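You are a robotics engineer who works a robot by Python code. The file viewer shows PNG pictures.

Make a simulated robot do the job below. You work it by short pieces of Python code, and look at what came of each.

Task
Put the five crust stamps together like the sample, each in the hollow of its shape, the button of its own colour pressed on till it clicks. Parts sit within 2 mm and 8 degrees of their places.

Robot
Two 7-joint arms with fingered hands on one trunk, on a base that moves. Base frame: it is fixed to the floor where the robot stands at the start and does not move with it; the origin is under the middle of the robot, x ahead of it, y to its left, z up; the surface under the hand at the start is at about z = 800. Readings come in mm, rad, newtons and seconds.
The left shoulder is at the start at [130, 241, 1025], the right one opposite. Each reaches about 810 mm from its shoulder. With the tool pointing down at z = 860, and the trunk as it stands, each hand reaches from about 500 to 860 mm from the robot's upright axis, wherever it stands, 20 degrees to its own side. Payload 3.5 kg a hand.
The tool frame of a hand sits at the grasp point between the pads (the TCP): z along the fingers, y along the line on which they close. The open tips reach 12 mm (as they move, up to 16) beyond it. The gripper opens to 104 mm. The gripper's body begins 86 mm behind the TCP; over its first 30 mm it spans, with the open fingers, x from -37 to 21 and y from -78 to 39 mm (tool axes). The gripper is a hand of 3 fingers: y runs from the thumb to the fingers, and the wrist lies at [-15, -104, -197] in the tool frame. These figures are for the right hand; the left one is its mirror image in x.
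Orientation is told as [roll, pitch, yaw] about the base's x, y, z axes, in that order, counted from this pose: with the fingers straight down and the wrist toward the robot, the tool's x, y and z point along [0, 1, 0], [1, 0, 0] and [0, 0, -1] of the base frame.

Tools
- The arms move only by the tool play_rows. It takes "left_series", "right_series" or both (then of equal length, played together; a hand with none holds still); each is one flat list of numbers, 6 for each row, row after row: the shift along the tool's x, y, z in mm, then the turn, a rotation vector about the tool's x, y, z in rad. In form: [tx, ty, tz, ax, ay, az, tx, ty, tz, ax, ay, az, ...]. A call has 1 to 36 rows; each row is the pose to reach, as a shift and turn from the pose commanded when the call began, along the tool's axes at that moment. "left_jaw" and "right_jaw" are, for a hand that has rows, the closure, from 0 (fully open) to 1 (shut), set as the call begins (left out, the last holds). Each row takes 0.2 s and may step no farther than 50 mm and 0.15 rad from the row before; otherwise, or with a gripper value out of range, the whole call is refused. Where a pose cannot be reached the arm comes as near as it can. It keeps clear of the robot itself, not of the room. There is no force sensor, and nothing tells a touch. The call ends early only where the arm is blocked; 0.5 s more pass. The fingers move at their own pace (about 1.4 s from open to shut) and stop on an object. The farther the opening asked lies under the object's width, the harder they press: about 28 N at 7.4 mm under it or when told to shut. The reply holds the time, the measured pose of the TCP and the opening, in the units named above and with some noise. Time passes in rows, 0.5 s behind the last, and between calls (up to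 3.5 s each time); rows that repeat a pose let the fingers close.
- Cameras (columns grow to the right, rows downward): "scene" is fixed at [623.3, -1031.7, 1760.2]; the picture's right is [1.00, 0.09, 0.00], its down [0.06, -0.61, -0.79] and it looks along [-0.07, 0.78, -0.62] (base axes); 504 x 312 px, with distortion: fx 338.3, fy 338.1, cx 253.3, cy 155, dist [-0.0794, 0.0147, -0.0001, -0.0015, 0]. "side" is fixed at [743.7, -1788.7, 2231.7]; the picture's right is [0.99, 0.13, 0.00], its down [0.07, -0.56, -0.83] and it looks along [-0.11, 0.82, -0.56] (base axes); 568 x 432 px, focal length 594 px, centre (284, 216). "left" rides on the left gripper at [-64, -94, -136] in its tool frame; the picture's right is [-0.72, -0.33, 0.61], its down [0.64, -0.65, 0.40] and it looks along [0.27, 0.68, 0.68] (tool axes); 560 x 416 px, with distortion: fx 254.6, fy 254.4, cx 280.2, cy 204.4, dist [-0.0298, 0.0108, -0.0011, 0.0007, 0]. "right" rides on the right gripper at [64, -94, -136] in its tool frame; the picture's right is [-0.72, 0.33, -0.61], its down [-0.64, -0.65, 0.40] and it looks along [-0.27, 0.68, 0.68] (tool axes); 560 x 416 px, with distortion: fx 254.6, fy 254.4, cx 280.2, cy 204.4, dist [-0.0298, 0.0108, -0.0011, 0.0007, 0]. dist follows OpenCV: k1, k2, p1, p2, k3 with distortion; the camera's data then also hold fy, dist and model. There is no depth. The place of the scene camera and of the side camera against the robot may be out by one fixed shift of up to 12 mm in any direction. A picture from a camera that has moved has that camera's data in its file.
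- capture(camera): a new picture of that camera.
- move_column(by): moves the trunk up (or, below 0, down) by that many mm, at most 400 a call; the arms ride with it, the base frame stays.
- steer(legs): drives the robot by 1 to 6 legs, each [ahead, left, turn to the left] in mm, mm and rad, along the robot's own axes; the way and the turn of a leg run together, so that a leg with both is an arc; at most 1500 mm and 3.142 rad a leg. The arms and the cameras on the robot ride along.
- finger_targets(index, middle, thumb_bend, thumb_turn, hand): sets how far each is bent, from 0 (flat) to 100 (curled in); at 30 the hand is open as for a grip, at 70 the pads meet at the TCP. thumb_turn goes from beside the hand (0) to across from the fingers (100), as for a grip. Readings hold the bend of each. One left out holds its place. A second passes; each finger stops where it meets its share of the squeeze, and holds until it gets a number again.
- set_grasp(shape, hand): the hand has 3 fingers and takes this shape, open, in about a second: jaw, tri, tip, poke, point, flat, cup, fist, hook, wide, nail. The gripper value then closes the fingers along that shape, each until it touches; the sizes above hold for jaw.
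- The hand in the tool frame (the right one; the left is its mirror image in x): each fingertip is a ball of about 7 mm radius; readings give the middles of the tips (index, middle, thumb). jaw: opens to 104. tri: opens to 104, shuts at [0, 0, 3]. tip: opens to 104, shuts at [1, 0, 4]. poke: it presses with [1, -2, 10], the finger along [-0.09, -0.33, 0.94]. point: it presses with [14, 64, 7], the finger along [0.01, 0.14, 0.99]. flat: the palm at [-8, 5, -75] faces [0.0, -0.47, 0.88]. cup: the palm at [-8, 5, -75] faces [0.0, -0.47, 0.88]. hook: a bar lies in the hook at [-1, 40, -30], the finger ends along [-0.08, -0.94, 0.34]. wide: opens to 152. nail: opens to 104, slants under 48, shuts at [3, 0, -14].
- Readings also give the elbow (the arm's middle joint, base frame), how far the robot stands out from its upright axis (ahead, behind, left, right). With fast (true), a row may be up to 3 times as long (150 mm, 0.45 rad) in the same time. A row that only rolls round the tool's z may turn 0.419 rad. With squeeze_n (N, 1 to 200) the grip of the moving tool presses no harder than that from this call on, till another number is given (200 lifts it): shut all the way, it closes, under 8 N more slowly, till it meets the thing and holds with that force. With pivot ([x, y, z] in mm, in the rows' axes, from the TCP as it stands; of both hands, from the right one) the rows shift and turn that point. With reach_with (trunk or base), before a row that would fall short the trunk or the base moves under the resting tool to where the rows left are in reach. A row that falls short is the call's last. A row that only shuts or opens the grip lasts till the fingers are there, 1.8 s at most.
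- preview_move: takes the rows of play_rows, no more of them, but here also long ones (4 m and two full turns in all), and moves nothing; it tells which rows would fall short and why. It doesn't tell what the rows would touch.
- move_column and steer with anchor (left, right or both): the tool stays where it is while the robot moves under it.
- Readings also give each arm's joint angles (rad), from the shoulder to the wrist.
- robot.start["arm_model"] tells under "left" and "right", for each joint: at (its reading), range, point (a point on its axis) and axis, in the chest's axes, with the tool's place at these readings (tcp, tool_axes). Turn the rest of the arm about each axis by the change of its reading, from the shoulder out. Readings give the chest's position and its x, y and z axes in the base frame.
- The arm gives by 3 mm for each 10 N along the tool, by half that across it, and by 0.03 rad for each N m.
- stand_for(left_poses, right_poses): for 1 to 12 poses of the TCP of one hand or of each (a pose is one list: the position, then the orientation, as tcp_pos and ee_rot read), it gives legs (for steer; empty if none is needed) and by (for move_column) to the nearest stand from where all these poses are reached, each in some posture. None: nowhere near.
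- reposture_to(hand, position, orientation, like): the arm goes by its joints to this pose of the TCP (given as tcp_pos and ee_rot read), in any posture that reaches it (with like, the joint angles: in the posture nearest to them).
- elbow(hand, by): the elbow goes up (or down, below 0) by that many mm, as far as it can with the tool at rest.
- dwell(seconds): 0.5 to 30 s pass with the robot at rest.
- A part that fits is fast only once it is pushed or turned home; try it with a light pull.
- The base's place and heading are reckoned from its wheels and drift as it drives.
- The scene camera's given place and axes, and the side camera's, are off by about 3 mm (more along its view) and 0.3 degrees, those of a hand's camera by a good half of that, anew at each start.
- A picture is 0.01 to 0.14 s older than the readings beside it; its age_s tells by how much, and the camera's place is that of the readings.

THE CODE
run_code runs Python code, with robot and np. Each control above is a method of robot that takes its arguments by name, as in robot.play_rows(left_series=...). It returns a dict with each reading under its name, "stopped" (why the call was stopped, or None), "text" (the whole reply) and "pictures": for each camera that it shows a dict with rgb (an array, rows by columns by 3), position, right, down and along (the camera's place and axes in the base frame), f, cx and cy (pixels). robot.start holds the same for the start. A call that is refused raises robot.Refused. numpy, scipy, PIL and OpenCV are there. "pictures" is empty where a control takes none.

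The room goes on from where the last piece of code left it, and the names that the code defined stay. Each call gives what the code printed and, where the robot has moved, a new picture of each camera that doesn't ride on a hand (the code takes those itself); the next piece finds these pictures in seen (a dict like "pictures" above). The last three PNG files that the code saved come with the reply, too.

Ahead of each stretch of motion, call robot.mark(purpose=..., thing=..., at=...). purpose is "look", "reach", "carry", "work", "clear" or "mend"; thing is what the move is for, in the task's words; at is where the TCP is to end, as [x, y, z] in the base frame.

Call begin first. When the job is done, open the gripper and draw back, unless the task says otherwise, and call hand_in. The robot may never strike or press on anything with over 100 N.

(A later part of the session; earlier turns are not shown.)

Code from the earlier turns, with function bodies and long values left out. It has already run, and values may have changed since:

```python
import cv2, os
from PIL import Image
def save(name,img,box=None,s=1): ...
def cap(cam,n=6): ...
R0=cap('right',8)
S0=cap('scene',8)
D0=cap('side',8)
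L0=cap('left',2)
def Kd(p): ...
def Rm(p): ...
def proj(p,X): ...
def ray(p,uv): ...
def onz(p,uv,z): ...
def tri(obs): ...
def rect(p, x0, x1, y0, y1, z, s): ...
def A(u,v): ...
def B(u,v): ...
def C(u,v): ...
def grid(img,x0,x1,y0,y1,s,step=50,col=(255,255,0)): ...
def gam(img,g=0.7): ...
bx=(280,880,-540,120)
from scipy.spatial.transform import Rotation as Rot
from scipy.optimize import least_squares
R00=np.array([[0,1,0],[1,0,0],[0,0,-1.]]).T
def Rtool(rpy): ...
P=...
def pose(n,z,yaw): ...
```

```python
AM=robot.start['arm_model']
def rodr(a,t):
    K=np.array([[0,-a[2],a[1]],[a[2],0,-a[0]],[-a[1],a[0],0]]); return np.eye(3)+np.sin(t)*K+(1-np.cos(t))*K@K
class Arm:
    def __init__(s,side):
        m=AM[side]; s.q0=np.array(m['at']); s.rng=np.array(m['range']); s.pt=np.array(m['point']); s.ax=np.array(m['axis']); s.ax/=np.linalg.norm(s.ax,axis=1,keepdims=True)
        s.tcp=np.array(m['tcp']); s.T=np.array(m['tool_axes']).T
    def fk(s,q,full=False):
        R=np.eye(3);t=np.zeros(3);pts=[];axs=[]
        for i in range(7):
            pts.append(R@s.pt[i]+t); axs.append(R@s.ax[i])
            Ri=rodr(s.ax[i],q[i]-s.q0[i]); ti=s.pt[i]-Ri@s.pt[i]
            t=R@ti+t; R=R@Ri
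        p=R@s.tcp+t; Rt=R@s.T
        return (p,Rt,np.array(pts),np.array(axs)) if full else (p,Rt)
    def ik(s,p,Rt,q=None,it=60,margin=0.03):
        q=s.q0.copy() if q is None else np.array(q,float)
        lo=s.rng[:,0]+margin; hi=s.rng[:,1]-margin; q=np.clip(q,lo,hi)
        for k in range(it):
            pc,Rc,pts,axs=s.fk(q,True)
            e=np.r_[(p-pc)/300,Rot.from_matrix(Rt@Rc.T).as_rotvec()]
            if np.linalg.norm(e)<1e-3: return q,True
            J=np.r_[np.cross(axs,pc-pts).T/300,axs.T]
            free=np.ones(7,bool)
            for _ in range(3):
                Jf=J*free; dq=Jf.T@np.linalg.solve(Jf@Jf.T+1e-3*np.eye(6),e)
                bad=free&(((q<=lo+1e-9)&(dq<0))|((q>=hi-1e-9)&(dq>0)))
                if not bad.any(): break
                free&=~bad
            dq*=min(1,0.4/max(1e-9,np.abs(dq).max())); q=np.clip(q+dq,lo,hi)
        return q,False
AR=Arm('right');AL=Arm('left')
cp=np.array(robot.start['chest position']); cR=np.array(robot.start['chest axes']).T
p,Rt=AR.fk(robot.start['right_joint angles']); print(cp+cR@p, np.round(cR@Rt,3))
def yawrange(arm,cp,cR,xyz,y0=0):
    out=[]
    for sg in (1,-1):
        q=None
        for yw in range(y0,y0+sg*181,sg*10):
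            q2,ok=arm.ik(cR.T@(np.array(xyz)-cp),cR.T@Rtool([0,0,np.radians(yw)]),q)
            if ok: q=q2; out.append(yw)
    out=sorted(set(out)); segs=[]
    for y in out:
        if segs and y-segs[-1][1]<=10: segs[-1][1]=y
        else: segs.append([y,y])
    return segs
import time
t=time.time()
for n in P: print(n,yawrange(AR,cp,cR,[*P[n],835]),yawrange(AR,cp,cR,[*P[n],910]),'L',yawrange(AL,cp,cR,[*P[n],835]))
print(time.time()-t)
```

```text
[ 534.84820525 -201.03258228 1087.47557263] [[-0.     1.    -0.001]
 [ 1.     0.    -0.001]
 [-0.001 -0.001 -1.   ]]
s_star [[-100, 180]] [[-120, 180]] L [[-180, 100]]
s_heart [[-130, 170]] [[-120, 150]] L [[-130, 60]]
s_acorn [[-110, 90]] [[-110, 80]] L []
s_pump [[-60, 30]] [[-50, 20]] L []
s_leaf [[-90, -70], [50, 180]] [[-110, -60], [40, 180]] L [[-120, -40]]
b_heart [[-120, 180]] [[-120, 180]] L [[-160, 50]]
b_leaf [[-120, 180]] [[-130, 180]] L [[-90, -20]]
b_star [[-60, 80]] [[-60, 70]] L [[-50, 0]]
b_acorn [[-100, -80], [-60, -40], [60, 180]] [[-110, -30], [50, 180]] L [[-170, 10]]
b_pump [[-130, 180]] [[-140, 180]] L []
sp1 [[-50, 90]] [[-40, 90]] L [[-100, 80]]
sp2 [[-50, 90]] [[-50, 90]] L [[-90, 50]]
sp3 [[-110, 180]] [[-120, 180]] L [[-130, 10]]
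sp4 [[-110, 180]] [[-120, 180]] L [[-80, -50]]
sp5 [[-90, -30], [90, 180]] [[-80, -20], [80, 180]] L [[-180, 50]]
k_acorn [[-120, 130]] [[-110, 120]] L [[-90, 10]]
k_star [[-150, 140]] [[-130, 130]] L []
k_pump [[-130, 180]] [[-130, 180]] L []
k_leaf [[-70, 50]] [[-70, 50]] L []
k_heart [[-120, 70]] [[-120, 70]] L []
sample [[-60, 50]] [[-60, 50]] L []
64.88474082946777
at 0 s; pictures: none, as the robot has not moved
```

```python
for i in range(5):
    p=robot.capture(camera='right')['pictures']['right']; print(p['position'],p['right'],p['down'],p['along'],p['age_s'])
Rt=Rtool(robot.start['right_ee_rot']); p0=robot.start['pictures']['right']
print(Rt.T@(p0['position']-np.array(robot.start['right_tcp_pos'])), Rm(p0)@Rt)
print(os.cpu_count())
try:
    import numba; print('numba')
except Exception as e: print(e)
```

```text
[ 440.3 -135.6 1224.8] [ 0.325  -0.7186  0.6148] [-0.6514 -0.6414 -0.4054] [ 0.6857 -0.2687 -0.6765] 0.025
[ 440.3 -135.6 1224.8] [ 0.325  -0.7186  0.6148] [-0.6514 -0.6414 -0.4054] [ 0.6857 -0.2687 -0.6765] 0.025
[ 440.3 -135.6 1224.8] [ 0.325  -0.7186  0.6148] [-0.6514 -0.6414 -0.4054] [ 0.6857 -0.2687 -0.6765] 0.025
[ 440.3 -135.6 1224.8] [ 0.325  -0.7186  0.6148] [-0.6514 -0.6414 -0.4054] [ 0.6857 -0.2687 -0.6765] 0.025
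[ 440.3 -135.6 1224.8] [ 0.325  -0.7186  0.6148] [-0.6514 -0.6414 -0.4054] [ 0.6857 -0.2687 -0.6765] 0.025
[  64.57283004  -95.39710447 -138.566598  ] [[-0.71770522  0.3248765  -0.61591759]
 [-0.6415573  -0.65239608  0.40346449]
 [-0.27074609  0.68471499  0.67665496]]
2
No module named 'numba'
at 0 s; pictures: none, as the robot has not moved
```

```python
LOG=[]; VIEWS={}
CMD={'p':np.array(robot.start['right_tcp_pos'],float),'R':Rtool([0,0,0])}
def Ry(deg): return Rtool([0,0,np.radians(deg)])
def path_rows(wps,vmax=40,wmax=0.13,blend=25,nmin=2,ease=True,start=None):
    # wps: list of (pos, R); smooth timing through blended corners
    st=start or (CMD['p'],CMD['R'])
    ps=[st[0]]+[np.array(w[0],float) for w in wps]; Rs=[st[1]]+[w[1] for w in wps]
    D=[];Q=[]
    for i in range(len(ps)-1):
        rv=Rot.from_matrix(Rs[i+1]@Rs[i].T).as_rotvec()
        L=max(np.linalg.norm(ps[i+1]-ps[i]),np.linalg.norm(rv)/wmax*vmax,1e-6); n=max(2,int(L*2))
        for k in range(n):
            D.append(np.r_[ps[i]+(ps[i+1]-ps[i])*k/n, i+k/n])
    D.append(np.r_[ps[-1],len(ps)-1]); D=np.array(D)
    if len(wps)>1 and blend>0:
        w=int(blend*2); w=min(w,len(D)//2-1)
        if w>1:
            E=np.r_[2*D[0]-D[w:0:-1],D,2*D[-1]-D[-2:-w-2:-1]]
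            ker=np.ones(2*w+1)/(2*w+1); D=np.stack([np.convolve(E[:,j],ker,'valid') for j in range(4)],1)
    def Rat(u):
        i=int(min(max(np.floor(u),0),len(ps)-2)); rv=Rot.from_matrix(Rs[i+1]@Rs[i].T).as_rotvec()
        return Rot.from_rotvec(rv*(u-i)).as_matrix()@Rs[i]
    L=(len(D)-1)/2
    n=max(nmin,int(np.ceil(L/vmax+(1.5 if ease else 0))))
    v=np.ones(n)
    if ease and n>=3: v[0]=0.55; v[-1]=0.35; v[-2]=min(v[-2],0.75)
    u=np.cumsum(v)/v.sum()*(len(D)-1)
    out=[]
    for x in u:
        d=np.array([np.interp(x,np.arange(len(D)),D[:,j]) for j in range(4)]); out.append((d[:3],Rat(d[3])))
    out[-1]=(ps[-1],Rs[-1])
    return out
def to_series(rows):
    s=[]
    for p,R in rows: s+=list(CMD['R'].T@(p-CMD['p']))+list(Rot.from_matrix(CMD['R'].T@R).as_rotvec())
    return [float(x) for x in s]
LAST={}
def play(rows,jaw=None,**kw):
    a=dict(right_series=to_series(rows)); 
    if jaw is not None: a['right_jaw']=float(jaw)
    r=robot.play_rows(**a,**kw)
    CMD['p'],CMD['R']=np.array(rows[-1][0],float),rows[-1][1]
    LAST.clear(); LAST.update(r); LOG.append((dict(CMD),{k:v for k,v in r.items() if k!='pictures'}))
    m=np.array(r['right_tcp_pos']); dr=Rot.from_matrix(Rtool(r['right_ee_rot'])@CMD['R'].T).as_rotvec()
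    print('t',r['clock'],'rows',len(rows),'stop',r['stopped'],'tcp',m,'err',np.round(m-CMD['p'],1),np.round(dr,3),'gap',r['right_finger_gap'],'tips',r['right_fingertips'])
    if r['stopped']: print(r['text'])
    return r
def go(wps,jaw=None,hold=0,kw={},**k):
    rows=path_rows(wps,**k); rows+=[rows[-1]]*hold
    return play(rows,jaw,**kw)
def prev(wps,**k):
    r=robot.preview_move(right_series=to_series(path_rows(wps,**k))); print(r['text']); return r
def snap(name,n=8):
    v=cap('right',n); v.pop('all'); v['tcp']=np.array(LAST['right_tcp_pos']); v['rot']=np.array(LAST['right_ee_rot']); v['tips']=np.array(LAST['right_fingertips']); v['cmd']=dict(CMD); v['q']=LAST['right_joint angles']; VIEWS[name]=v
    Rt=Rtool(v['rot']); print(name,'cam in tool',np.round(Rt.T@(v['position']-v['tcp']),2))
    return v
VIEWS['R0']=R0
prev([((510,-89,990),Ry(25)),((510,-89,845),Ry(25)),((510,-89,930),Ry(25)),((579,-66,930),Ry(-24)),((579,-66,845),Ry(-24))])
robot.mark(purpose='reach',thing='red heart cutter',at=[510,-89,846])
r=go([((515,-115,985),Ry(17))],jaw=0.55)
print(r['text'])
v=snap('h1'); save('a.png',gam(v['rgb'],0.8),None,2.2)
```

```text
every row is in reach
right fingertips at the last pose, as now bent (base frame): [[633.0, -85.0, 843.0], [627.0, -101.0, 842.0], [524.0, -43.0, 844.0]]
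t 1.5 rows 5 stop None tcp [ 512.3 -114.5  985.6] err [-2.7  0.5  0.6] [ 0.002 -0.004 -0.001] gap 37.6 tips [[5.4, 21.9, 3.1], [-10.8, 26.9, 3.5], [2.0, -18.9, 1.2]]
clock: 1.5
left_tcp_pos: [411.7, 263.5, 1078.2]
left_ee_rot: [-0.001, 0.001, 0.0]
left_finger_gap: 103.7
left_shape: jaw
left_bend: [30.0, 30.0, 30.0, 97.0]
left_fingertips: [[-5.7, 58.2, 2.2], [10.6, 58.9, 4.4], [0.3, -58.4, 1.8]]
left_joint angles: [2.248, 1.065, -0.867, 2.211, 1.738, -2.014, 1.136]
left_elbow: [280.0, 495.7, 1101.3]
right_tcp_pos: [512.3, -114.5, 985.6]
right_ee_rot: [0.001, -0.004, 0.296]
right_finger_gap: 37.6
right_shape: jaw
right_bend: [59.0, 55.0, 58.0, 100.0]
right_fingertips: [[5.4, 21.9, 3.1], [-10.8, 26.9, 3.5], [2.0, -18.9, 1.2]]
right_joint angles: [2.04, 0.698, -1.157, 2.105, 1.351, -1.656, 1.068]
right_elbow: [371.6, -410.7, 1072.6]
right joints allow a turn about the tool's z of: [2.618, -3.316]
trunk travel left (down, up): [-125.0, 629.0]
robot x, y, heading: [-3.7, -1.2, 0.002]
stands out: [580.0, 240.0, 567.0, 485.0]
chest position: [112.1, 0.1, 1030.1]
chest axes: [[0.9507, 0.0, -0.3101], [0.0, 1.0, -0.0001], [0.3101, 0.0001, 0.9507]]
h1 cam in tool [  63.27  -91.52 -136.67]
at 2 s; pictures: scene, side, a.png
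```

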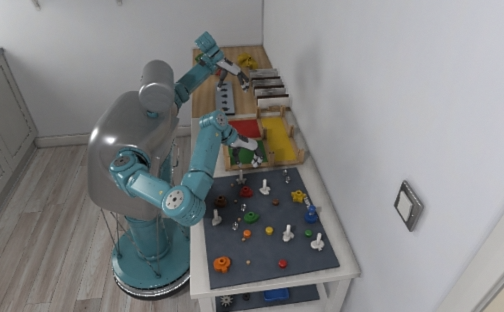

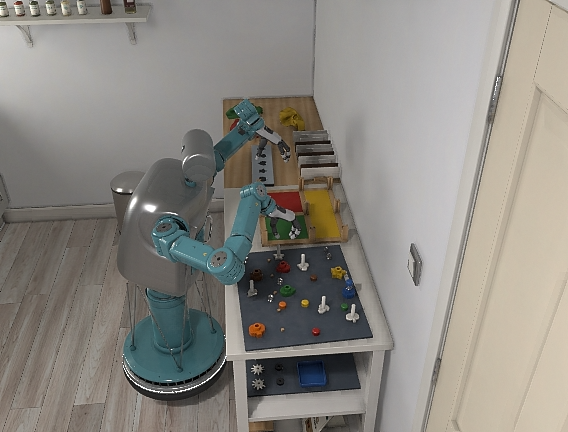

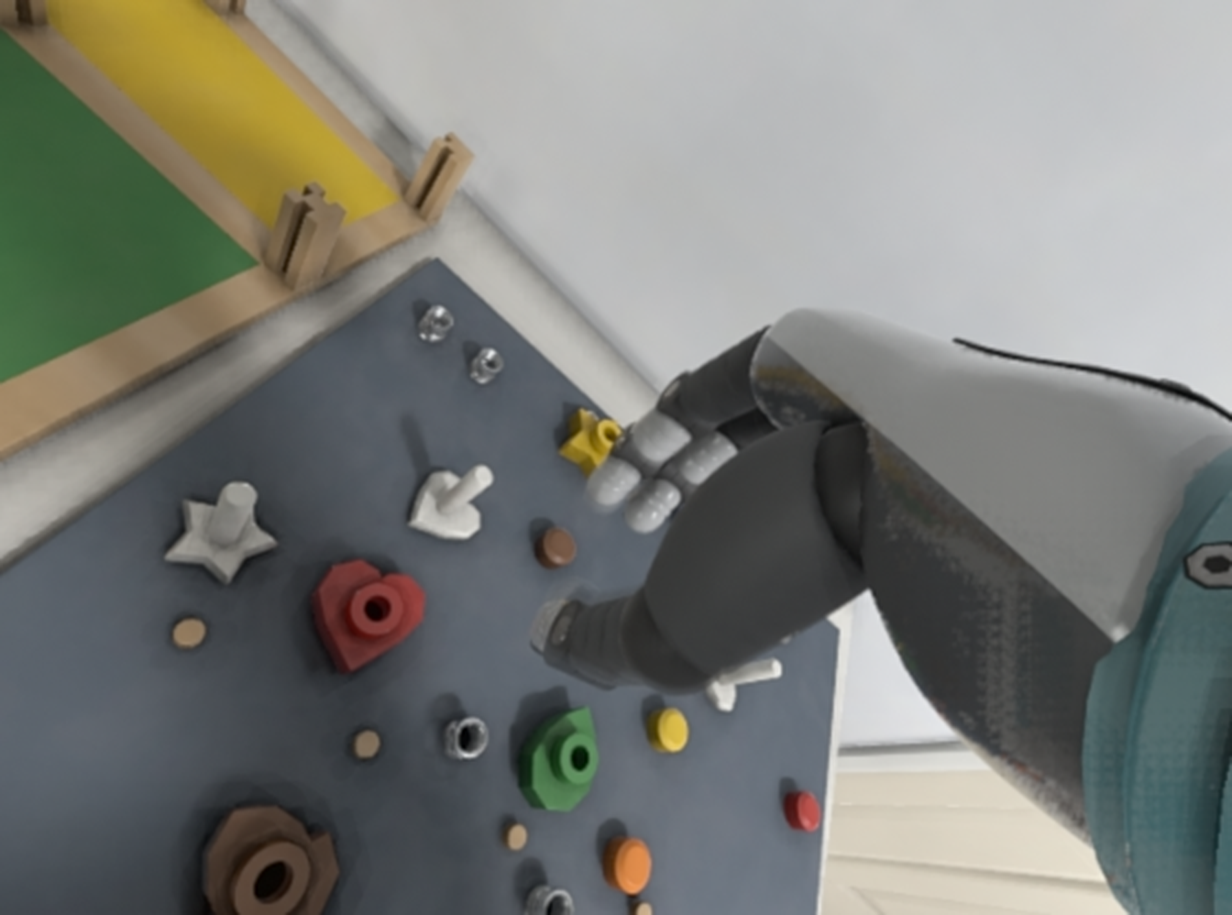

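```python
H1=VIEWS['h1']
R0['tcp']=np.array(robot.start['right_tcp_pos']);R0['rot']=np.array(robot.start['right_ee_rot']);R0['q']=robot.start['right_joint angles']
for v in (R0,H1):
    print(np.round(Rm(v)@Rtool(v['rot']),4), v['position'], v['age_s'])
r=LAST
cp1=np.array(r['chest position']); cR1=np.array(r['chest axes']).T
p,Rt=AR.fk(r['right_joint angles']); print('fk',cp1+cR1@p)
print({k:{a:b for a,b in v.items() if a!='rgb'} for k,v in r['pictures'].items()})
def blob(v,uv,rad,mode='dark',chan=None,frac=0.5):
    # centroid of a dark/bright blob near uv
    g=v['rgb'].mean(2) if chan is None else v['rgb']@np.array(chan,float)
    s=6; u0,v0=uv; n=int(rad*s)
    U,V=np.meshgrid(u0+np.arange(-n,n+1)/s,v0+np.arange(-n,n+1)/s)
    G=cv2.remap(g.astype(np.float32),U.astype(np.float32),V.astype(np.float32),cv2.INTER_CUBIC)
    if mode=='dark': G=-G
    rr=np.hypot(U-u0,V-v0); c=np.percentile(G[rr<rad*0.3],70); b=np.median(G[(rr>rad*0.85)&(rr<rad)])
    m=((G>b+(c-b)*frac)&(rr<rad)).astype(np.uint8); nl,lab=cv2.connectedComponents(m); m=lab==lab[n,n]
    return np.array([U[m].mean(),V[m].mean()])
def E(u,v,s=2.2): return np.array([(u+.5)/s-.5,(v+.5)/s-.5])
pts={'red':((141,547),(377,609),8,'dark',(1,0,0)),'green':((356,614),(579,759),7,'dark',(0,1,0)),'brown':((89,763),(274,881),12,'dark',(1,0,0)),
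'peg2':((165,647),(367,744),10,'b',(1,0,-1)),'peg3':((317,679),(515,836),9,'b',(1,0,-1)),'ybtn':((449,573),(668,730),14,'b',(1,1,-2)),'bbtn':((322,455),(556,548),14,'b',(1,0,-1))}
for n,(a,b,rad,mode,ch) in pts.items():
    ua=blob(R0,C(*a),rad,mode,ch); ub=blob(H1,E(*b),rad,mode,ch)
    print(n,np.round(ua,1),np.round(ub,1),tri([(R0,ua),(H1,ub)]))
print(tri([(R0,C(151,215)),(H1,E(437,258))]))
```

```text
[[-0.7177  0.3249 -0.6159]
 [-0.6416 -0.6524  0.4035]
 [-0.2707  0.6847  0.6767]] [ 440.3 -135.6 1224.8] 0.025
[[-0.7208  0.3255 -0.612 ]
 [-0.6397 -0.6523  0.4064]
 [-0.2669  0.6845  0.6784]] [ 405.825   -80.9625 1121.9625] 0.041
fk [ 514.18122312 -115.09804513  986.73596837]
{}
red [ 69.9 273.1] [170.9 276.4] (array([509.48083309, -88.00050526, 836.62204489]), [array([-0. , -0.3]), array([-0. ,  0.3])])
green [177.8 306.3] [263.  344.3] (array([ 543.62313356, -219.57622742,  836.59431558]), [array([-0. , -0.2]), array([-0. ,  0.3])])
brown [ 43.9 380.3] [123.6 400.7] (array([ 418.87127517, -145.58919898,  835.40969494]), [array([ 0.1, -0.2]), array([-0.1,  0.2])])
peg2 [ 82.  323.3] [166.2 338. ] (array([ 475.76891757, -136.62827927,  813.12067273]), [array([ 0. , -0.3]), array([-0.1,  0.4])])
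peg3 [158.1 339.4] [234.2 380.1] (array([ 501.35804088, -226.60195124,  813.07427574]), [array([ 0. , -0.3]), array([-0.1,  0.3])])
ybtn [224.1 286.3] [304.9 332. ] (array([ 613.75813016, -271.81734226,  818.64531438]), [array([-0. , -0.2]), array([-0. ,  0.2])])
bbtn [160.  227.6] [252.8 248.9] (array([ 630.90543795, -129.79931724,  817.87768779]), [array([-0. , -0.1]), array([0. , 0.1])])
(array([715.74268798,  98.09763127, 805.32891931]), [array([-0.2, -0.2]), array([0.1, 0.2])])
at 2 s; pictures: none, as the robot has not moved
```

```python
CT=Rtool(R0['rot']).T@(R0['position']-R0['tcp']); CR=Rm(R0)@Rtool(R0['rot'])
def tool_of(v):
    Rt=Rm(v).T@CR; return v['position']-Rt@CT, Rt
for i in range(8):
    r=robot.capture(camera='right'); p=r['pictures']['right']; tp,Rt=tool_of(p); print(p['position'],p['age_s'],np.round(tp,2),np.round(Rot.from_matrix(Rt@CMD['R'].T).as_rotvec(),4), r['taken'] if i==0 else '')
H1b=cap('right',8)
for n,(a,b,rad,mode,ch) in pts.items():
    ua=blob(R0,C(*a),rad,mode,ch); ub=blob(H1b,E(*b),rad,mode,ch)
    print(n,np.round(ua,1),np.round(ub,1),tri([(R0,ua),(H1b,ub)]))
print(tri([(R0,C(151,215)),(H1b,E(437,258))]))
```

```text
[ 405.8  -81.  1122. ] 0.041 [ 516.1  -113.91  983.36] [ 0.007  -0.0014 -0.0002] 
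[ 405.8  -81.  1122. ] 0.041 [ 516.1  -113.91  983.36] [ 0.007  -0.0014 -0.0002] 
[ 405.8  -81.  1122. ] 0.041 [ 516.1  -113.91  983.36] [ 0.007  -0.0014 -0.0002] 
[ 405.8  -81.  1122. ] 0.041 [ 516.1  -113.91  983.36] [ 0.007  -0.0014 -0.0002] 
[ 405.8  -81.  1122. ] 0.041 [ 516.1  -113.91  983.36] [ 0.007  -0.0014 -0.0002] 
[ 405.8  -81.  1122. ] 0.041 [ 516.1  -113.91  983.36] [ 0.007  -0.0014 -0.0002] 
[ 405.8  -81.  1122. ] 0.041 [ 516.1  -113.91  983.36] [ 0.007  -0.0014 -0.0002] 
[ 405.8  -81.  1122. ] 0.041 [ 516.1  -113.91  983.36] [ 0.007  -0.0014 -0.0002] 
red [ 69.9 273.1] [170.9 276.4] (array([509.52222526, -87.97097508, 836.39711276]), [array([-0. , -0.3]), array([-0. ,  0.3])])
green [177.8 306.3] [263.  344.2] (array([ 543.63386443, -219.58624809,  836.55054046]), [array([-0. , -0.2]), array([-0. ,  0.3])])
brown [ 43.9 380.3] [123.6 400.6] (array([ 418.85235803, -145.59833178,  835.22510583]), [array([ 0.1, -0.1]), array([-0.1,  0.2])])
peg2 [ 82.  323.3] [166.2 337.9] (array([ 475.78156199, -136.62812453,  812.97756707]), [array([ 0. , -0.3]), array([-0.1,  0.4])])
peg3 [158.1 339.4] [234.1 380. ] (array([ 501.40717894, -226.65048869,  812.81972741]), [array([ 0. , -0.3]), array([-0.1,  0.3])])
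ybtn [224.1 286.3] [304.9 331.9] (array([ 613.79665926, -271.84007811,  818.56590992]), [array([-0. , -0.2]), array([-0. ,  0.2])])
bbtn [160.  227.6] [252.8 248.9] (array([ 630.98312143, -129.79717773,  817.71130787]), [array([-0. , -0.1]), array([0. , 0.1])])
(array([715.77966058,  98.13552883, 805.27543693]), [array([-0.2, -0.2]), array([0.1, 0.2])])
at 2 s; pictures: none, as the robot has not moved
```

```python
def snap(name,n=8):
    robot.capture(camera='right'); robot.capture(camera='right')
    v=cap('right',n); v.pop('all'); v['tcp']=np.array(LAST['right_tcp_pos']); v['rot']=np.array(LAST['right_ee_rot']); v['tips']=np.array(LAST['right_fingertips']); v['cmd']=dict(CMD); v['q']=LAST['right_joint angles']; VIEWS[name]=v
    Rt=Rtool(v['rot']); print(name,'cam in tool(reading)',np.round(Rt.T@(v['position']-v['tcp']),2),'cam in tool(cmd)',np.round(CMD['R'].T@(v['position']-CMD['p']),2),'rot(cmd)',np.round(Rot.from_matrix(Rm(v).T@CR@CMD['R'].T).as_rotvec(),4))
    return v
for k in ('rgb','position','right','down','along'): H1[k]=H1b[k]
r=go([((510,-87,885),Ry(25))],jaw=0.55)
v=snap('h2'); save('a.png',gam(v['rgb'],0.8),None,2.2); save('b.png',gam(v['rgb'],0.8),(90,130,330,350),5)
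```

```text
t 3.1 rows 5 stop None tcp [508.3 -86.8 884.2] err [-1.7  0.2 -0.8] [-0.002 -0.001  0.001] gap 44.6 tips [[6.5, 30.0, 5.0], [-10.6, 30.1, 4.0], [0.4, -31.0, 3.0]]
h2 cam in tool(reading) [  63.51  -92.61 -136.73] cam in tool(cmd) [  64.63  -94.11 -135.8 ] rot(cmd) [-0.0003 -0.0003 -0.0008]
at 3 s; pictures: scene, side, a.png, b.png
```

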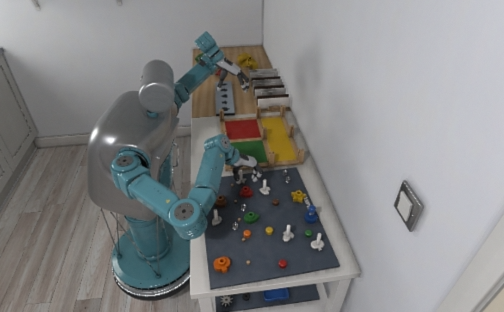

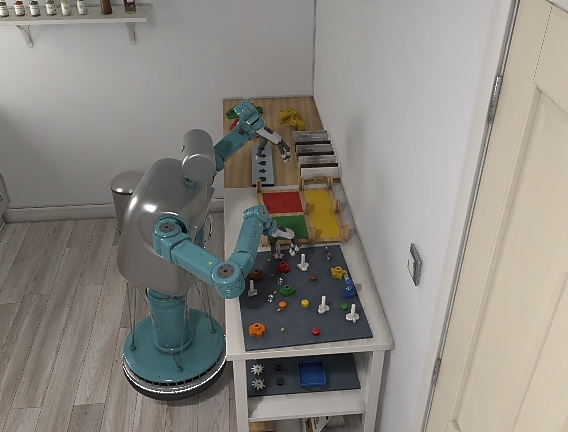

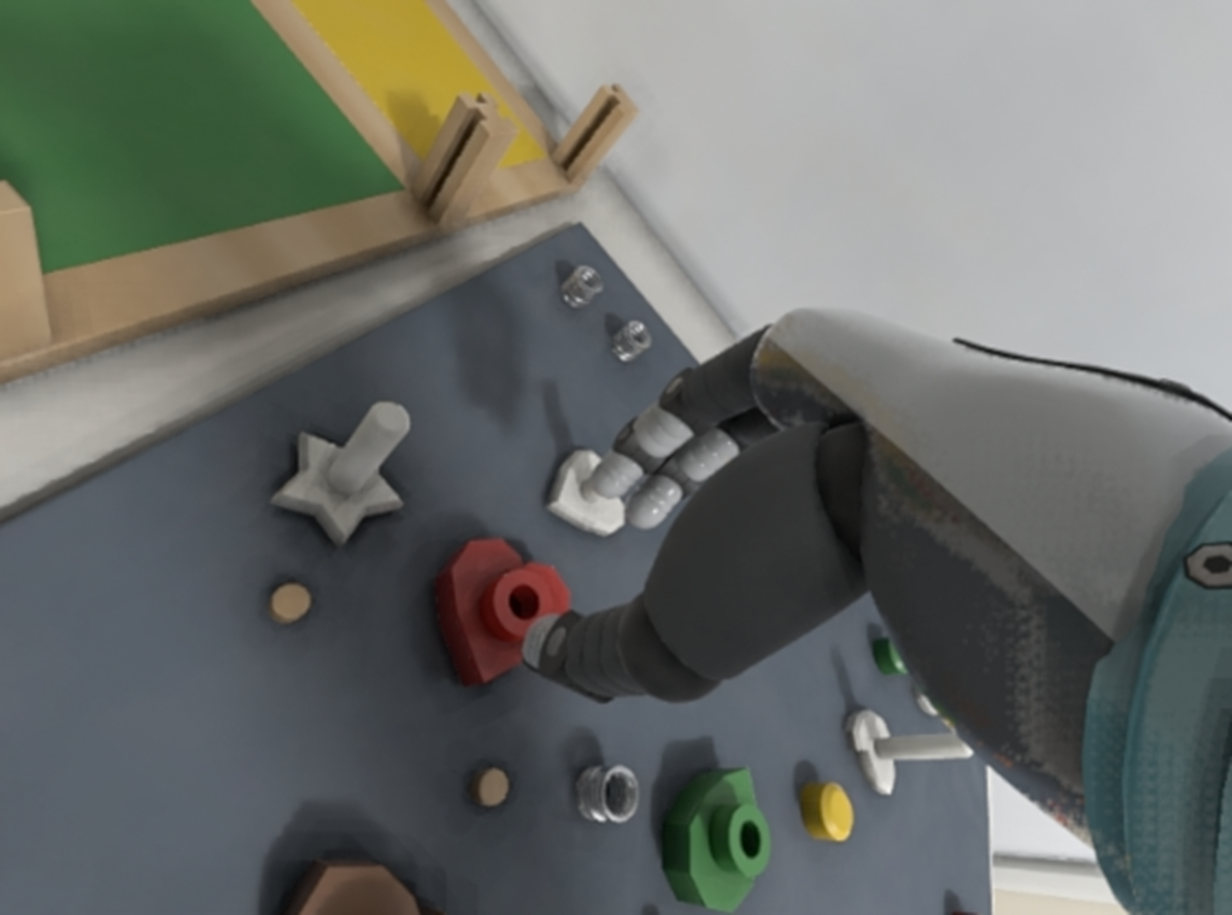

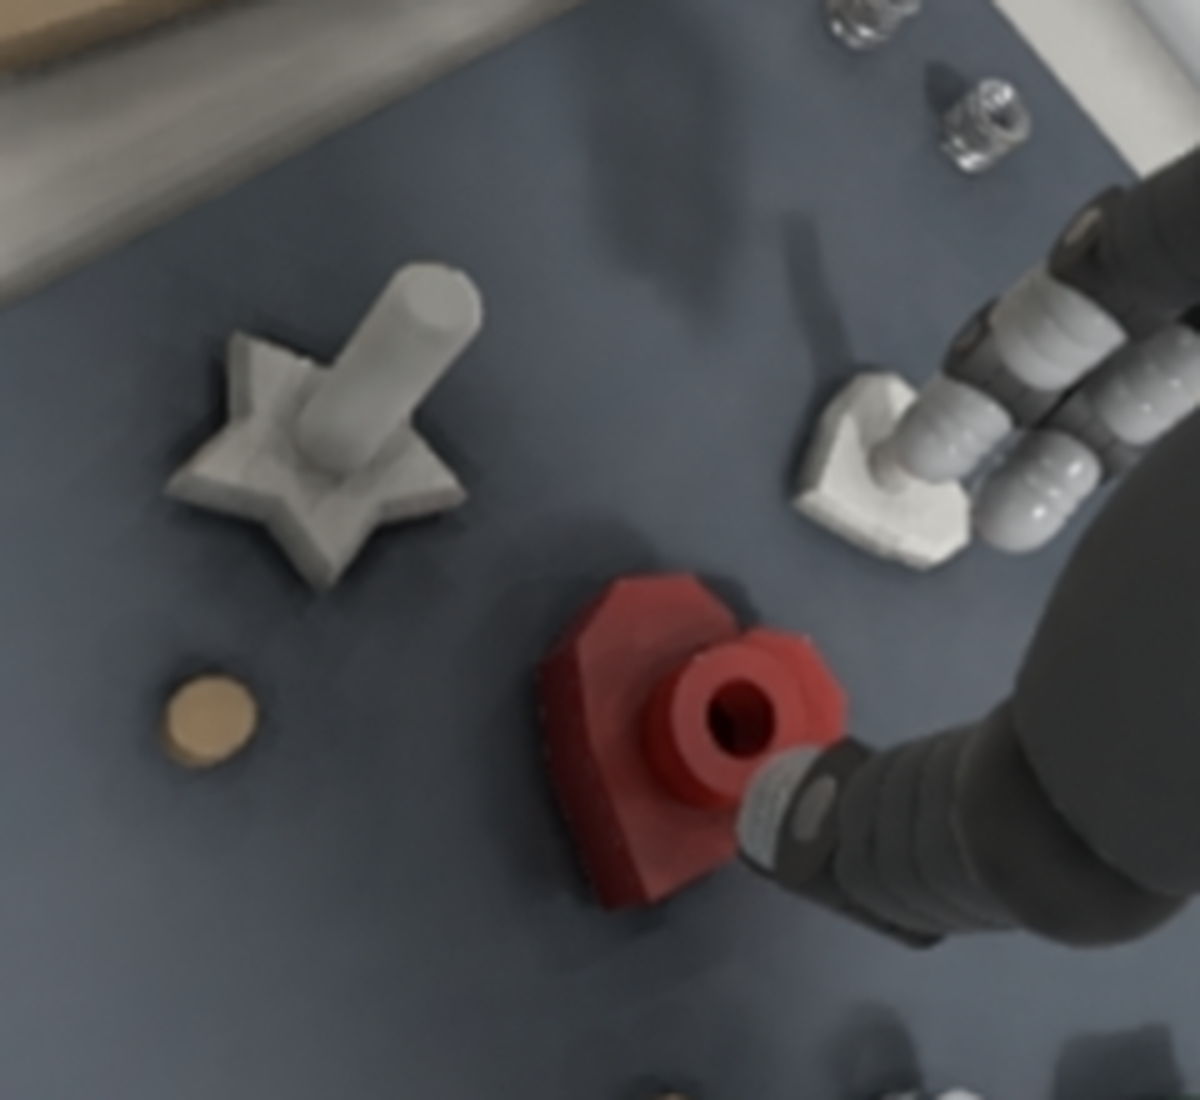

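```python
H2=VIEWS['h2']
CT=np.array([64.,-94,-136])
from scipy.ndimage import gaussian_filter1d
def samp(img,uv):
    sh=uv.shape[:-1]; m=uv.reshape(-1,1,2).astype(np.float32)
    out=[cv2.remap(img,m[i:i+30000,:,0],m[i:i+30000,:,1],cv2.INTER_CUBIC,borderMode=cv2.BORDER_REPLICATE) for i in range(0,len(m),30000)]
    return np.concatenate(out).reshape(sh+(3,))
def find_edges(v,X,T,search=2.5,thr=4):
    if 'f32' not in v: v['f32']=v['rgb'].astype(np.float32)
    uv=proj(v,X); t=proj(v,X+0.05*T)-uv; t/=np.linalg.norm(t,axis=1,keepdims=True)+1e-12; n=np.c_[t[:,1],-t[:,0]]
    s=np.arange(-search-1,search+1.001,0.125)
    pr=sum(samp(v['f32'],uv[:,None]+n[:,None]*s[None,:,None]+t[:,None]*a) for a in (-0.7,0,0.7))/3
    g=np.linalg.norm(gaussian_filter1d(pr,3.0,axis=1,order=1,mode='nearest'),axis=2)*8/np.sqrt(3)
    w=np.exp(-0.5*(s/(search*0.8))**2); pk=(g[:,1:-1]>=g[:,:-2])&(g[:,1:-1]>g[:,2:])&(np.abs(s[1:-1])<=search)
    sc=np.where(pk,(g*w)[:,1:-1],0); k=sc.argmax(1)+1; i=np.arange(len(k))
    a,b,c=g[i,k-1],g[i,k],g[i,k+1]; d=s[k]+0.125*np.clip(0.5*(a-c)/(a-2*b+c-1e-9),-1,1)
    ok=(sc.max(1)>0)&(b>thr)&(uv[:,0]>2)&(uv[:,0]<v['rgb'].shape[1]-3)&(uv[:,1]>2)&(uv[:,1]<v['rgb'].shape[0]-3)
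    if 'mask' in v:
        ij=np.clip(np.round(uv).astype(int),0,[v['rgb'].shape[1]-1,v['rgb'].shape[0]-1]); ok&=~v['mask'][ij[:,1],ij[:,0]]
    return uv+n*d[:,None],n,ok*np.clip(b/15,0.2,1)
def circ(c,r,n=40,a0=0,a1=2*np.pi,R=np.eye(3)):
    a=a0+(a1-a0)*(np.arange(n)+.5)/n
    return np.array(c)+r*np.c_[np.cos(a),np.sin(a),0*a]@R.T, np.c_[-np.sin(a),np.cos(a),0*a]@R.T
def seg(a,b,n=8,m=0.12):
    a=np.array(a,float);b=np.array(b,float); u=np.linspace(m,1-m,n)[:,None]
    return a+(b-a)*u, np.tile((b-a)/np.linalg.norm(b-a),(n,1))
def sil(v,c,r,z0,z1,n=10,R=np.eye(3)):
    # silhouette lines of a cylinder: c = a point on the axis, z0,z1 along the axis from it
    d=R.T@(v['position']-np.array(c)); a=np.arctan2(d[1],d[0]); b=np.arccos(min(1,r/np.hypot(d[0],d[1])))
    return cat([seg(c+R@[r*np.cos(a+s*b),r*np.sin(a+s*b),z0],c+R@[r*np.cos(a+s*b),r*np.sin(a+s*b),z1],n,0.0) for s in (1,-1)])
def arc(v,c,r,near=True,n=16,half=1.3,R=np.eye(3)):
    d=R.T@(v['position']-np.array(c)); a=np.arctan2(d[1],d[0])+(0 if near else np.pi)
    return circ(c,r,n,a-half,a+half,R)
def cat(L): return np.concatenate([l[0] for l in L]),np.concatenate([l[1] for l in L])
def fit(model,x0,views,searches=(4,3,2,1.5,1.5),prior=None,fs=0.35,thr=4,verbose=True):
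    x=np.array(x0,float); x00=x.copy()
    for s in searches:
        obs=[find_edges(v,*model(x,v),s,thr) for v in views]
        def res(x):
            r=[((proj(v,model(x,v)[0])-o[0])*o[1]).sum(1)*o[2] for v,o in zip(views,obs)]
            return np.concatenate(r+([(x-x00)/np.array(prior)*0.3] if prior is not None else []))
        so=least_squares(res,x,loss='cauchy',f_scale=fs*max(1,s/2),x_scale='jac'); x=so.x
    if verbose:
        st=[]
        for v,o in zip(views,obs):
            r=((proj(v,model(x,v)[0])-o[0])*o[1]).sum(1)[o[2]>0]; st.append((len(r),round(float(np.median(np.abs(r))),2) if len(r) else None))
        print(np.round(x,2),st)
    return x
def show(v,Xs,box=None,s=8,g=0.75,pad=12,size=None):
    uv=proj(v,Xs)
    if box is None:
        c=(uv.min(0)+uv.max(0))/2; h=(uv.max(0)-uv.min(0)).max()/2+pad; box=(int(c[0]-h),int(c[1]-h),int(c[0]+h),int(c[1]+h))
    if size: s=size/(box[2]-box[0])
    im=Image.fromarray(gam(v['rgb'],g).astype(np.uint8)).crop(box); im=np.array(im.resize((int(round(im.width*s)),int(round(im.height*s))),Image.BICUBIC))
    for u,w in uv: cv2.circle(im,(int(round((u-box[0]+.5)*s-.5)),int(round((w-box[1]+.5)*s-.5))),1,(0,255,255),-1)
    return im
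def tile(name,ims,cols=3):
    h=max(i.shape[0] for i in ims); w=max(i.shape[1] for i in ims); rows=(len(ims)+cols-1)//cols
    o=np.zeros((rows*h,min(cols,len(ims))*w,3),np.uint8)
    for k,i in enumerate(ims): o[k//cols*h:k//cols*h+i.shape[0],k%cols*w:k%cols*w+i.shape[1]]=np.clip(i,0,255)
    Image.fromarray(o).save(name)
V3=[R0,H1,H2]
mc=lambda x,v: circ(x[:3],x[3])
mboss=lambda x,v: cat([circ(x[:3],x[3]),circ(x[:3],x[4])])
xh=fit(mboss,[509.5,-88,836.4,6.5,13],V3)
xl=fit(mboss,[543.6,-219.6,836.4,6.5,13],V3)
xa=fit(mboss,[418.9,-145.6,836.4,6.5,13],V3[:2])
mstem=lambda x,v: cat([sil(v,np.array([x[0],x[1],0]),x[3],x[2]-30,x[2]-2),arc(v,x[:3],x[3],False)])
xs=fit(mstem,[483,-14,862,6],V3[1:],searches=(6,4,3,2,1.5))
xs2=fit(mstem,[581,-64,862,6],V3[:2],searches=(6,4,3,2,1.5))
tile('a.png',[show(v,mboss(x,v)[0],size=380) for x in (xh,xl) for v in V3]+[show(H1,mstem(xs,H1)[0],size=380),show(H2,mstem(xs,H2)[0],size=380),show(H1,mstem(xs2,H1)[0],size=380)])
```

```text
[508.88 -88.63 840.21   6.15  12.16] [(80, 0.12), (80, 0.72), (67, 0.56)]
[ 541.96 -218.88  841.27    6.04   12.17] [(80, 0.17), (80, 1.0), (80, 0.39)]
[ 418.92 -145.58  835.89    6.24   12.35] [(80, 0.2), (68, 0.22)]
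[482.01 -18.23 870.08   6.18] [(34, 1.1), (36, 0.13)]
[585.87 -64.74 864.54   5.92] [(35, 0.56), (35, 0.16)]
at 3 s; pictures: a.png
```

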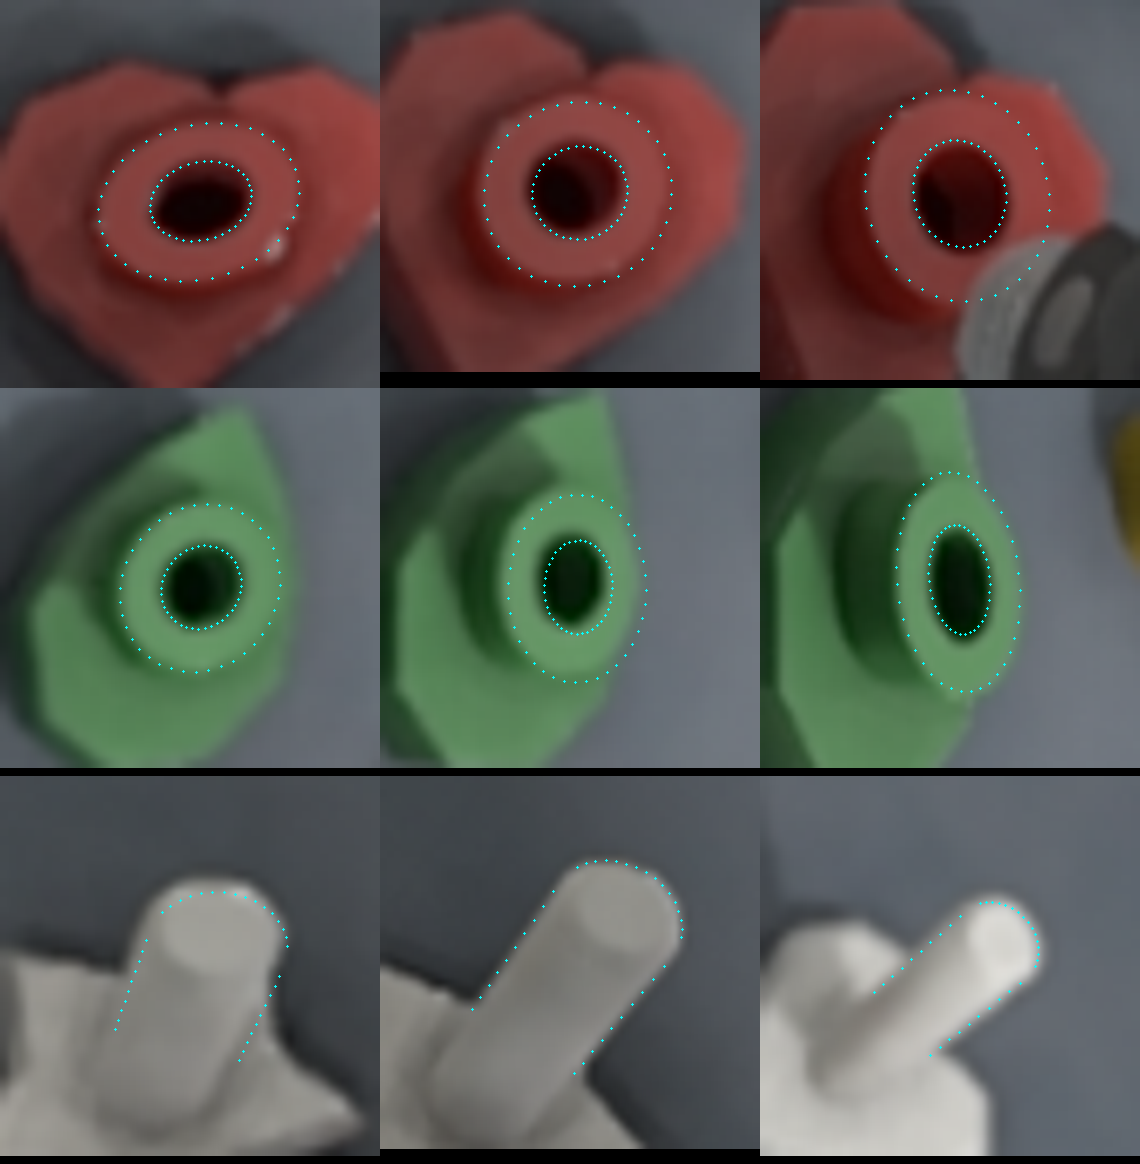

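```python
src=r'''
PAR={}; PRI={}; OBJ={}; USE={}   # USE[view]=list of objects seen at rest in it
def setp(n,x,sig=None):
    PAR[n]=np.array(x,float).ravel()
    if sig is not None: PRI[n]=(PAR[n].copy(),np.broadcast_to(np.array(sig,float),PAR[n].shape).copy())
def rv2R(r): return rodr(r/np.linalg.norm(r),np.linalg.norm(r)) if np.linalg.norm(r)>1e-12 else np.eye(3)
def toolpose(vn,G=None):
    G=G or PAR; v=VIEWS[vn]; d=G['v:'+vn]
    return v['p0']+d[:3], rv2R(d[3:]/200)@v['R0']
def camof(vn,G=None):
    G=G or PAR; v=VIEWS[vn]; p,R=toolpose(vn,G); m=G['mount']
    M=CR@rv2R(m[3:]/200)@R.T
    c={k:v[k] for k in ('f','fy','cx','cy','dist','rgb','f32','mask') if k in v}
    c.update(position=p+R@(CT+m[:3]),M=M,right=M[0],down=M[1],along=M[2],tp=p,tR=R,name=vn); return c
def Rm(p):
    if 'M' in p: return p['M']
    M=np.array([p['right'],p['down'],p['along']],float); U,s,Vt=np.linalg.svd(M); return U@Vt
def addview(vn):
    v=VIEWS[vn]; v['f32']=v['rgb'].astype(np.float32)
    Ra=Rm(v).T@CR; pa=v['position']-Ra@CT; Rb=Rtool(v['rot']); pb=v['tcp']
    v['pa'],v['Ra']=pa,Ra
    v['p0']=(pa+pb)/2; v['R0']=Rot.from_matrix([Ra,Rb]).mean().as_matrix()
    setp('v:'+vn,np.zeros(6),[0.7]*3+[0.4]*3)
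def occl_cyl(X,c,cx,cy,r,z0,z1):
    d=c['position']-X; o=X[:,:2]-[cx,cy]
    t0=np.clip((z0-X[:,2])/d[:,2],0,1); t1=np.clip((z1-X[:,2])/d[:,2],0,1)
    t=np.clip(-(o*d[:,:2]).sum(1)/(d[:,:2]**2).sum(1),t0,t1)
    return (np.linalg.norm(o+d[:,:2]*t[:,None],axis=1)<r)&(t1>t0)
def inpoly(Q,poly):
    x=Q[...,0,None];y=Q[...,1,None]; a=poly; b=np.roll(poly,-1,0)
    return ((((a[:,1]>y)!=(b[:,1]>y))&(x<(b[:,0]-a[:,0])*(y-a[:,1])/(b[:,1]-a[:,1]+1e-12)+a[:,0])).sum(-1)%2)==1
def occl_prism(X,c,poly,z0,z1):
    d=c['position']-X; zs=X[:,2,None]+np.array([1.5,3,5,8,11,14,17,20])[None]
    t=(zs-X[:,2,None])/d[:,2,None]; Q=X[:,None,:2]+d[:,None,:2]*t[...,None]
    return (inpoly(Q,poly)&(zs>z0)&(zs<z1)).any(1)
def ba(views,free,searches=(3,2,1.5),its=2,objs=None,verbose=True,fs=0.3):
    names=[n for n in PAR if free(n)]; idx={};k=0
    for n in names: idx[n]=np.arange(k,k+len(PAR[n])); k+=len(PAR[n])
    for s in searches:
        blocks=[]
        for vn in views:
            c=camof(vn)
            for on in USE[vn]:
                if objs is not None and on not in objs: continue
                o=OBJ[on]; X,T,vis=o['f'](PAR,c,True)
                vis=vis&(((X-c['position'])@c['along'])>30)
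                if vis.sum()<3: continue
                uv,n,w=find_edges(c,X[vis],T[vis],s); kp=w>0
                if kp.sum()<3: continue
                sel=np.where(vis)[0][kp]; blocks.append((vn,on,sel,uv[kp],n[kp],w[kp]*o.get('w',1)))
        for it in range(its):
            H=np.zeros((k,k)); g=np.zeros(k); stats={}
            for vn,on,sel,uv,n,w in blocks:
                o=OBJ[on]; c=camof(vn); X=o['f'](PAR,c,False)[0][sel]
                r=((proj(c,X)-uv)*n).sum(1); cols=[];J=[]
                for pn in ['v:'+vn,'mount']+o['p']:
                    if pn not in idx: continue
                    for j in range(len(PAR[pn])):
                        G=dict(PAR); G[pn]=PAR[pn].copy(); G[pn][j]+=0.01
                        if pn[:2]=='v:' or pn=='mount':
                            c2=camof(vn,G); X2=o['f'](G,c2,False)[0][sel] if o.get('held') else X
                        else: c2=c; X2=o['f'](G,c,False)[0][sel]
                        J.append((((proj(c2,X2)-uv)*n).sum(1)-r)/0.01); cols.append(idx[pn][j])
                stats[(vn,on)]=(len(r),float(np.median(np.abs(r))))
                if not cols: continue
                J=np.array(J).T; W=w**2/(1+(r/(fs*max(1,s/1.5)))**2)/0.5**2
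                H[np.ix_(cols,cols)]+=J.T@(J*W[:,None]); g[cols]+=J.T@(W*r)
            for n_ in names:
                if n_ in PRI: m,sg=PRI[n_]; H[idx[n_],idx[n_]]+=1/sg**2; g[idx[n_]]+=(PAR[n_]-m)/sg**2
            d=-np.linalg.solve(H+1e-2*np.eye(k),g)
            for n_ in names: PAR[n_]=PAR[n_]+d[idx[n_]]
    global COV; Ci=np.linalg.inv(H+1e-4*np.eye(k)); COV={n:np.sqrt(np.diag(Ci)[idx[n]]) for n in names}
    if verbose:
        for vn in views: print(vn,' '.join('%s:%d/%.2f'%(on,*st) for (a,on),st in stats.items() if a==vn))
    return stats
def overlay(vn,objs=None,box=None,size=1100,g=0.75,pad=10):
    c=camof(vn); L=[]
    for on in (objs or USE[vn]):
        X,T,vis=OBJ[on]['f'](PAR,c,True); vis=vis&(((X-c['position'])@c['along'])>30); X=X[vis]
        uv=proj(c,X); k=(uv[:,0]>0)&(uv[:,0]<559)&(uv[:,1]>0)&(uv[:,1]<415)
        if 'mask' in c:
            ij=np.clip(np.round(uv).astype(int),0,[559,415]); k&=~c['mask'][ij[:,1],ij[:,0]]
        L.append(X[k])
    return show(c,np.concatenate(L),box,size=size,g=g,pad=pad)
def pp(*ns):
    for n in ns: print(' ',n,np.round(PAR[n],2),('+-'+str(np.round(COV[n],2))) if n in COV else '')
def viewrep(vns):
    for vn in vns:
        v=VIEWS[vn]; p,R=toolpose(vn); f=lambda p2,R2: np.r_[np.round(p2-p,1),np.round(Rot.from_matrix(R2@R.T).as_rotvec()*1000,1)]
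        print(vn,'fit',np.round(p,2),'| cam',f(v['pa'],v['Ra']),'| read',f(v['tcp'],Rtool(v['rot'])),'| cmd',f(v['cmd']['p'],v['cmd']['R']))
'''
exec(src)
np.set_printoptions(suppress=True,linewidth=200)
CR=Rot.from_matrix([Rm(v)@Rtool(v['rot']) for v in V3]).mean().as_matrix(); print(CR)
R0['cmd']={'p':R0['tcp'],'R':Ry(0)}
setp('mount',np.zeros(6),[1.5]*3+[0.6]*3)
for vn in VIEWS: addview(vn)
def mk(vn,polys,s=1):
    m=np.zeros((416,560),np.uint8)
    for p in polys: cv2.fillPoly(m,[np.round(np.array(p)/s).astype(np.int32)],1)
    VIEWS[vn]['mask']=cv2.dilate(m,np.ones((5,5),np.uint8))>0
mk('R0',[[(560,385),(610,335),(720,275),(1120,380),(1120,832),(990,760),(830,630),(785,540),(640,630),(540,690),(460,718),(428,705),(440,655),(480,605),(575,540),(600,470),(640,420),(600,432)]],2)
HM=[(580,490),(620,430),(680,370),(790,305),(1232,450),(1232,915),(1100,860),(900,670),(865,590),(690,705),(600,703),(520,665),(530,605),(640,585),(650,540),(625,520)]
mk('h1',[HM],2.2); mk('h2',[HM],2.2)
# shared sizes
setp('z0',[806],5); setp('dcut',[32,20,6.2,12.2]) # collar top, shoulder, hole r, collar r
setp('dst',[58,6.0]); setp('dpeg',[8,5.5]); setp('dbtn',[13,13.3,1.5])
def allv(XT): return XT[0],XT[1],np.ones(len(XT[0]),bool)
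def add_peg(n,xy):
    setp(n,xy); OBJ[n]={'p':[n,'z0','dpeg'],'f':lambda G,c,vis: allv(cat([arc(c,[*G[n],G['z0'][0]+G['dpeg'][0]],G['dpeg'][1],False,20,1.6)]))}
def add_cut0(n,xy):
    setp(n,[*xy,0]); OBJ[n]={'p':[n,'z0','dcut'],'f':lambda G,c,vis: allv(cat([circ([*G[n][:2],G['z0'][0]+G['dcut'][0]],G['dcut'][2],30),circ([*G[n][:2],G['z0'][0]+G['dcut'][0]],G['dcut'][3],40)]))}
def stemedges(G,c,xy,zlo=25):
    z=G['z0'][0]; h,r=G['dst'][:2]
    return cat([sil(c,np.array([*xy,z]),r,zlo,h-2.5,12),arc(c,[*xy,z+h-1],r,False,12)])
def add_st0(n,xy):
    setp(n,[*xy,0]); OBJ[n]={'p':[n,'z0','dst'],'f':lambda G,c,vis: allv(stemedges(G,c,G[n][:2]))}
def add_btn(n,xy):
    setp(n,xy)
    def f(G,c,vis):
        z=G['z0'][0]; h,r,e=G['dbtn']; return allv(cat([arc(c,[*G[n],z+h-e],r,False,24,1.5),arc(c,[*G[n],z],r,True,16,1.4)]))
    OBJ[n]={'p':[n,'z0','dbtn'],'f':f,'w':0.6}
setp('mat',[715.8,98.1,np.degrees(np.arctan2(-0.961,0.276)),505]) # far-left corner, direction of the far edge, length
def fmat(G,c,vis):
    x,y,a,L=G['mat']; a=np.radians(a); u=np.array([np.cos(a),np.sin(a),0]); w=np.array([np.sin(a),-np.cos(a),0]); p=np.array([x,y,G['z0'][0]])
    return allv(cat([seg(p,p+u*L,50,0.02),seg(p,p+w*410,50,0.02),seg(p+u*L,p+u*L+w*410,40,0.02)]))
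OBJ['mat']={'p':['mat','z0'],'f':fmat,'w':0.7}
for i,xy in enumerate([(450,-46),(475.6,-136.6),(501,-226.5),(526.5,-316.5),(552,-406.5)]): add_peg('peg%d'%(i+1),xy)
for n,xy in (('b_heart',(509,-88.3)),('b_leaf',(543,-219.5)),('b_acorn',(418.9,-145.6))): add_cut0(n,xy)
c0=camof('R0')
add_cut0('b_star',onz(c0,C(356,349),838)[0,:2]); add_cut0('b_pump',(467,-423))
add_st0('s_star',(483,-16)); add_st0('s_heart',(585.5,-64.7)); add_st0('s_acorn',onz(c0,C(524,509),864)[0,:2]); add_st0('s_pump',onz(c0,C(579,447),864)[0,:2]); add_st0('s_leaf',(418,-238))
for n,uv in (('k_acorn',(322,454)),('k_star',(450,572)),('k_pump',(424,676)),('k_leaf',(514,456))): add_btn(n,onz(c0,C(*uv),818)[0,:2])
add_btn('k_heart',onz(camof('h1'),E(805,811),818)[0,:2])
USE['R0']=['mat','peg2','peg3','peg5','b_heart','b_leaf','b_acorn','b_star','s_heart','s_acorn','s_pump','k_acorn','k_star','k_pump','k_leaf']
USE['h1']=['mat','peg1','peg2','peg3','b_heart','b_leaf','b_acorn','b_star','s_heart','s_star','s_acorn','k_acorn','k_star','k_pump','k_heart']
USE['h2']=['mat','peg1','peg2','b_heart','b_leaf','s_star','s_acorn','k_star']
t=time.time()
ba(list(VIEWS),lambda n:True,searches=(5,4,3,2,1.5)); print(time.time()-t)
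pp(*PAR); viewrep(VIEWS)
for f,vn in zip('abc',VIEWS): Image.fromarray(overlay(vn,box=(0,90,440,416),size=1300)).save(f+'.png')
```

```text
[[-0.71922268  0.3247429  -0.61421559]
 [-0.64041935 -0.65266534  0.40483454]
 [-0.26941008  0.68452173  0.67738335]]
R0 mat:79/0.15 peg2:20/0.06 peg3:20/0.08 peg5:20/0.05 b_heart:70/0.13 b_leaf:70/0.09 b_acorn:70/0.10 b_star:67/0.12 s_heart:31/0.21 s_acorn:35/0.04 s_pump:34/0.08 k_acorn:38/0.23 k_star:36/0.10 k_pump:18/0.13 k_leaf:39/0.10
h1 mat:80/0.15 peg1:20/0.05 peg2:20/0.10 peg3:20/0.06 b_heart:70/0.07 b_leaf:70/0.11 b_acorn:60/0.14 b_star:34/0.07 s_heart:36/0.11 s_star:35/0.10 s_acorn:24/0.08 k_acorn:40/0.17 k_star:35/0.08 k_pump:40/0.13 k_heart:40/0.11
h2 mat:53/0.21 peg1:20/0.05 peg2:20/0.08 b_heart:43/0.09 b_leaf:69/0.08 s_star:35/0.09 s_acorn:27/0.09 k_star:39/0.13
3.140373468399048
  mount [-0.99 -0.24  0.42 -0.56  0.04  0.1 ] +-[1.31 1.32 1.44 0.37 0.32 0.59]
  v:R0 [-0.56  0.18  0.11 -0.24  0.25  0.12] +-[0.56 0.56 0.62 0.29 0.31 0.24]
  v:h1 [ 0.31 -0.64  0.2   0.03 -0.07 -0.05] +-[0.43 0.43 0.43 0.25 0.27 0.24]
  v:h2 [ 0.23  0.45 -0.4   0.21  0.16  0.01] +-[0.5  0.5  0.6  0.26 0.3  0.24]
  z0 [810.74] +-[2.06]
  dcut [29.49 20.    6.19 12.09] +-[  0.63 100.     0.05   0.06]
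  dst [60.01  6.11] +-[0.72 0.05]
  dpeg [7.95 5.38] +-[0.74 0.09]
  dbtn [14.3  12.19  0.2 ] +-[70.71  0.2  70.71]
  mat [707.51  97.37 -73.94 503.2 ] +-[2.45 2.08 0.2  2.48]
  peg1 [448.09 -49.35] +-[1.49 1.47]
  peg2 [ 473.46 -137.8 ] +-[1.51 1.42]
  peg3 [ 498.5  -226.34] +-[1.59 1.52]
  peg4 [ 526.5 -316.5] +-[100. 100.]
  peg5 [ 549.19 -403.78] +-[1.9  2.07]
  b_heart [507.06 -89.82   0.  ] +-[  1.57   1.45 100.  ]
  b_leaf [ 540.5  -219.59    0.  ] +-[  1.66   1.53 100.  ]
  b_acorn [ 417.47 -146.65    0.  ] +-[  1.43   1.38 100.  ]
  b_star [714.02 -93.35   0.  ] +-[  2.27   1.75 100.  ]
  b_pump [ 467. -423.    0.] +-[100. 100. 100.]
  s_star [480.72 -19.24   0.  ] +-[  1.55   1.54 100.  ]
  s_heart [580.14 -67.24   0.  ] +-[  1.78   1.55 100.  ]
  s_acorn [ 674.78 -287.04    0.  ] +-[  2.14   1.88 100.  ]
  s_pump [ 769.53 -310.05    0.  ] +-[  2.64   2.15 100.  ]
  s_leaf [ 418. -238.    0.] +-[100. 100. 100.]
  k_acorn [ 627.32 -130.97] +-[1.95 1.64]
  k_star [ 610.22 -270.61] +-[1.91 1.76]
  k_pump [ 534.09 -290.71] +-[1.72 1.72]
  k_leaf [ 747.84 -271.36] +-[2.53 2.06]
  k_heart [ 660.6  -402.12] +-[2.24 2.24]
R0 fit [ 534.66 -199.48 1087.67] | cam [-0.1 -0.   1.3  0.1 -1.3 -0.5] | read [ 1.2 -0.3 -1.5  2.4 -1.2 -0.8] | cmd [ 1.2 -0.3 -1.5  0.4 -0.2 -1.8]
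h1 fit [ 513.82 -114.91  986.04] | cam [0.9 0.9 0.  1.2 1.  0.7] | read [-1.5  0.4 -0.4 -1.5 -0.3 -0.2] | cmd [ 1.2 -0.1 -1.  -3.7  3.2  0.6]
h2 fit [509.29 -86.37 884.2 ] | cam [ 0.5 -0.5  0.8 -1.3 -1.1 -0.6] | read [-1.  -0.4 -0.  -0.8 -0.5  0.5] | cmd [ 0.7 -0.6  0.8  1.   0.3 -0.2]
at 3 s; pictures: a.png, b.png, c.png
```

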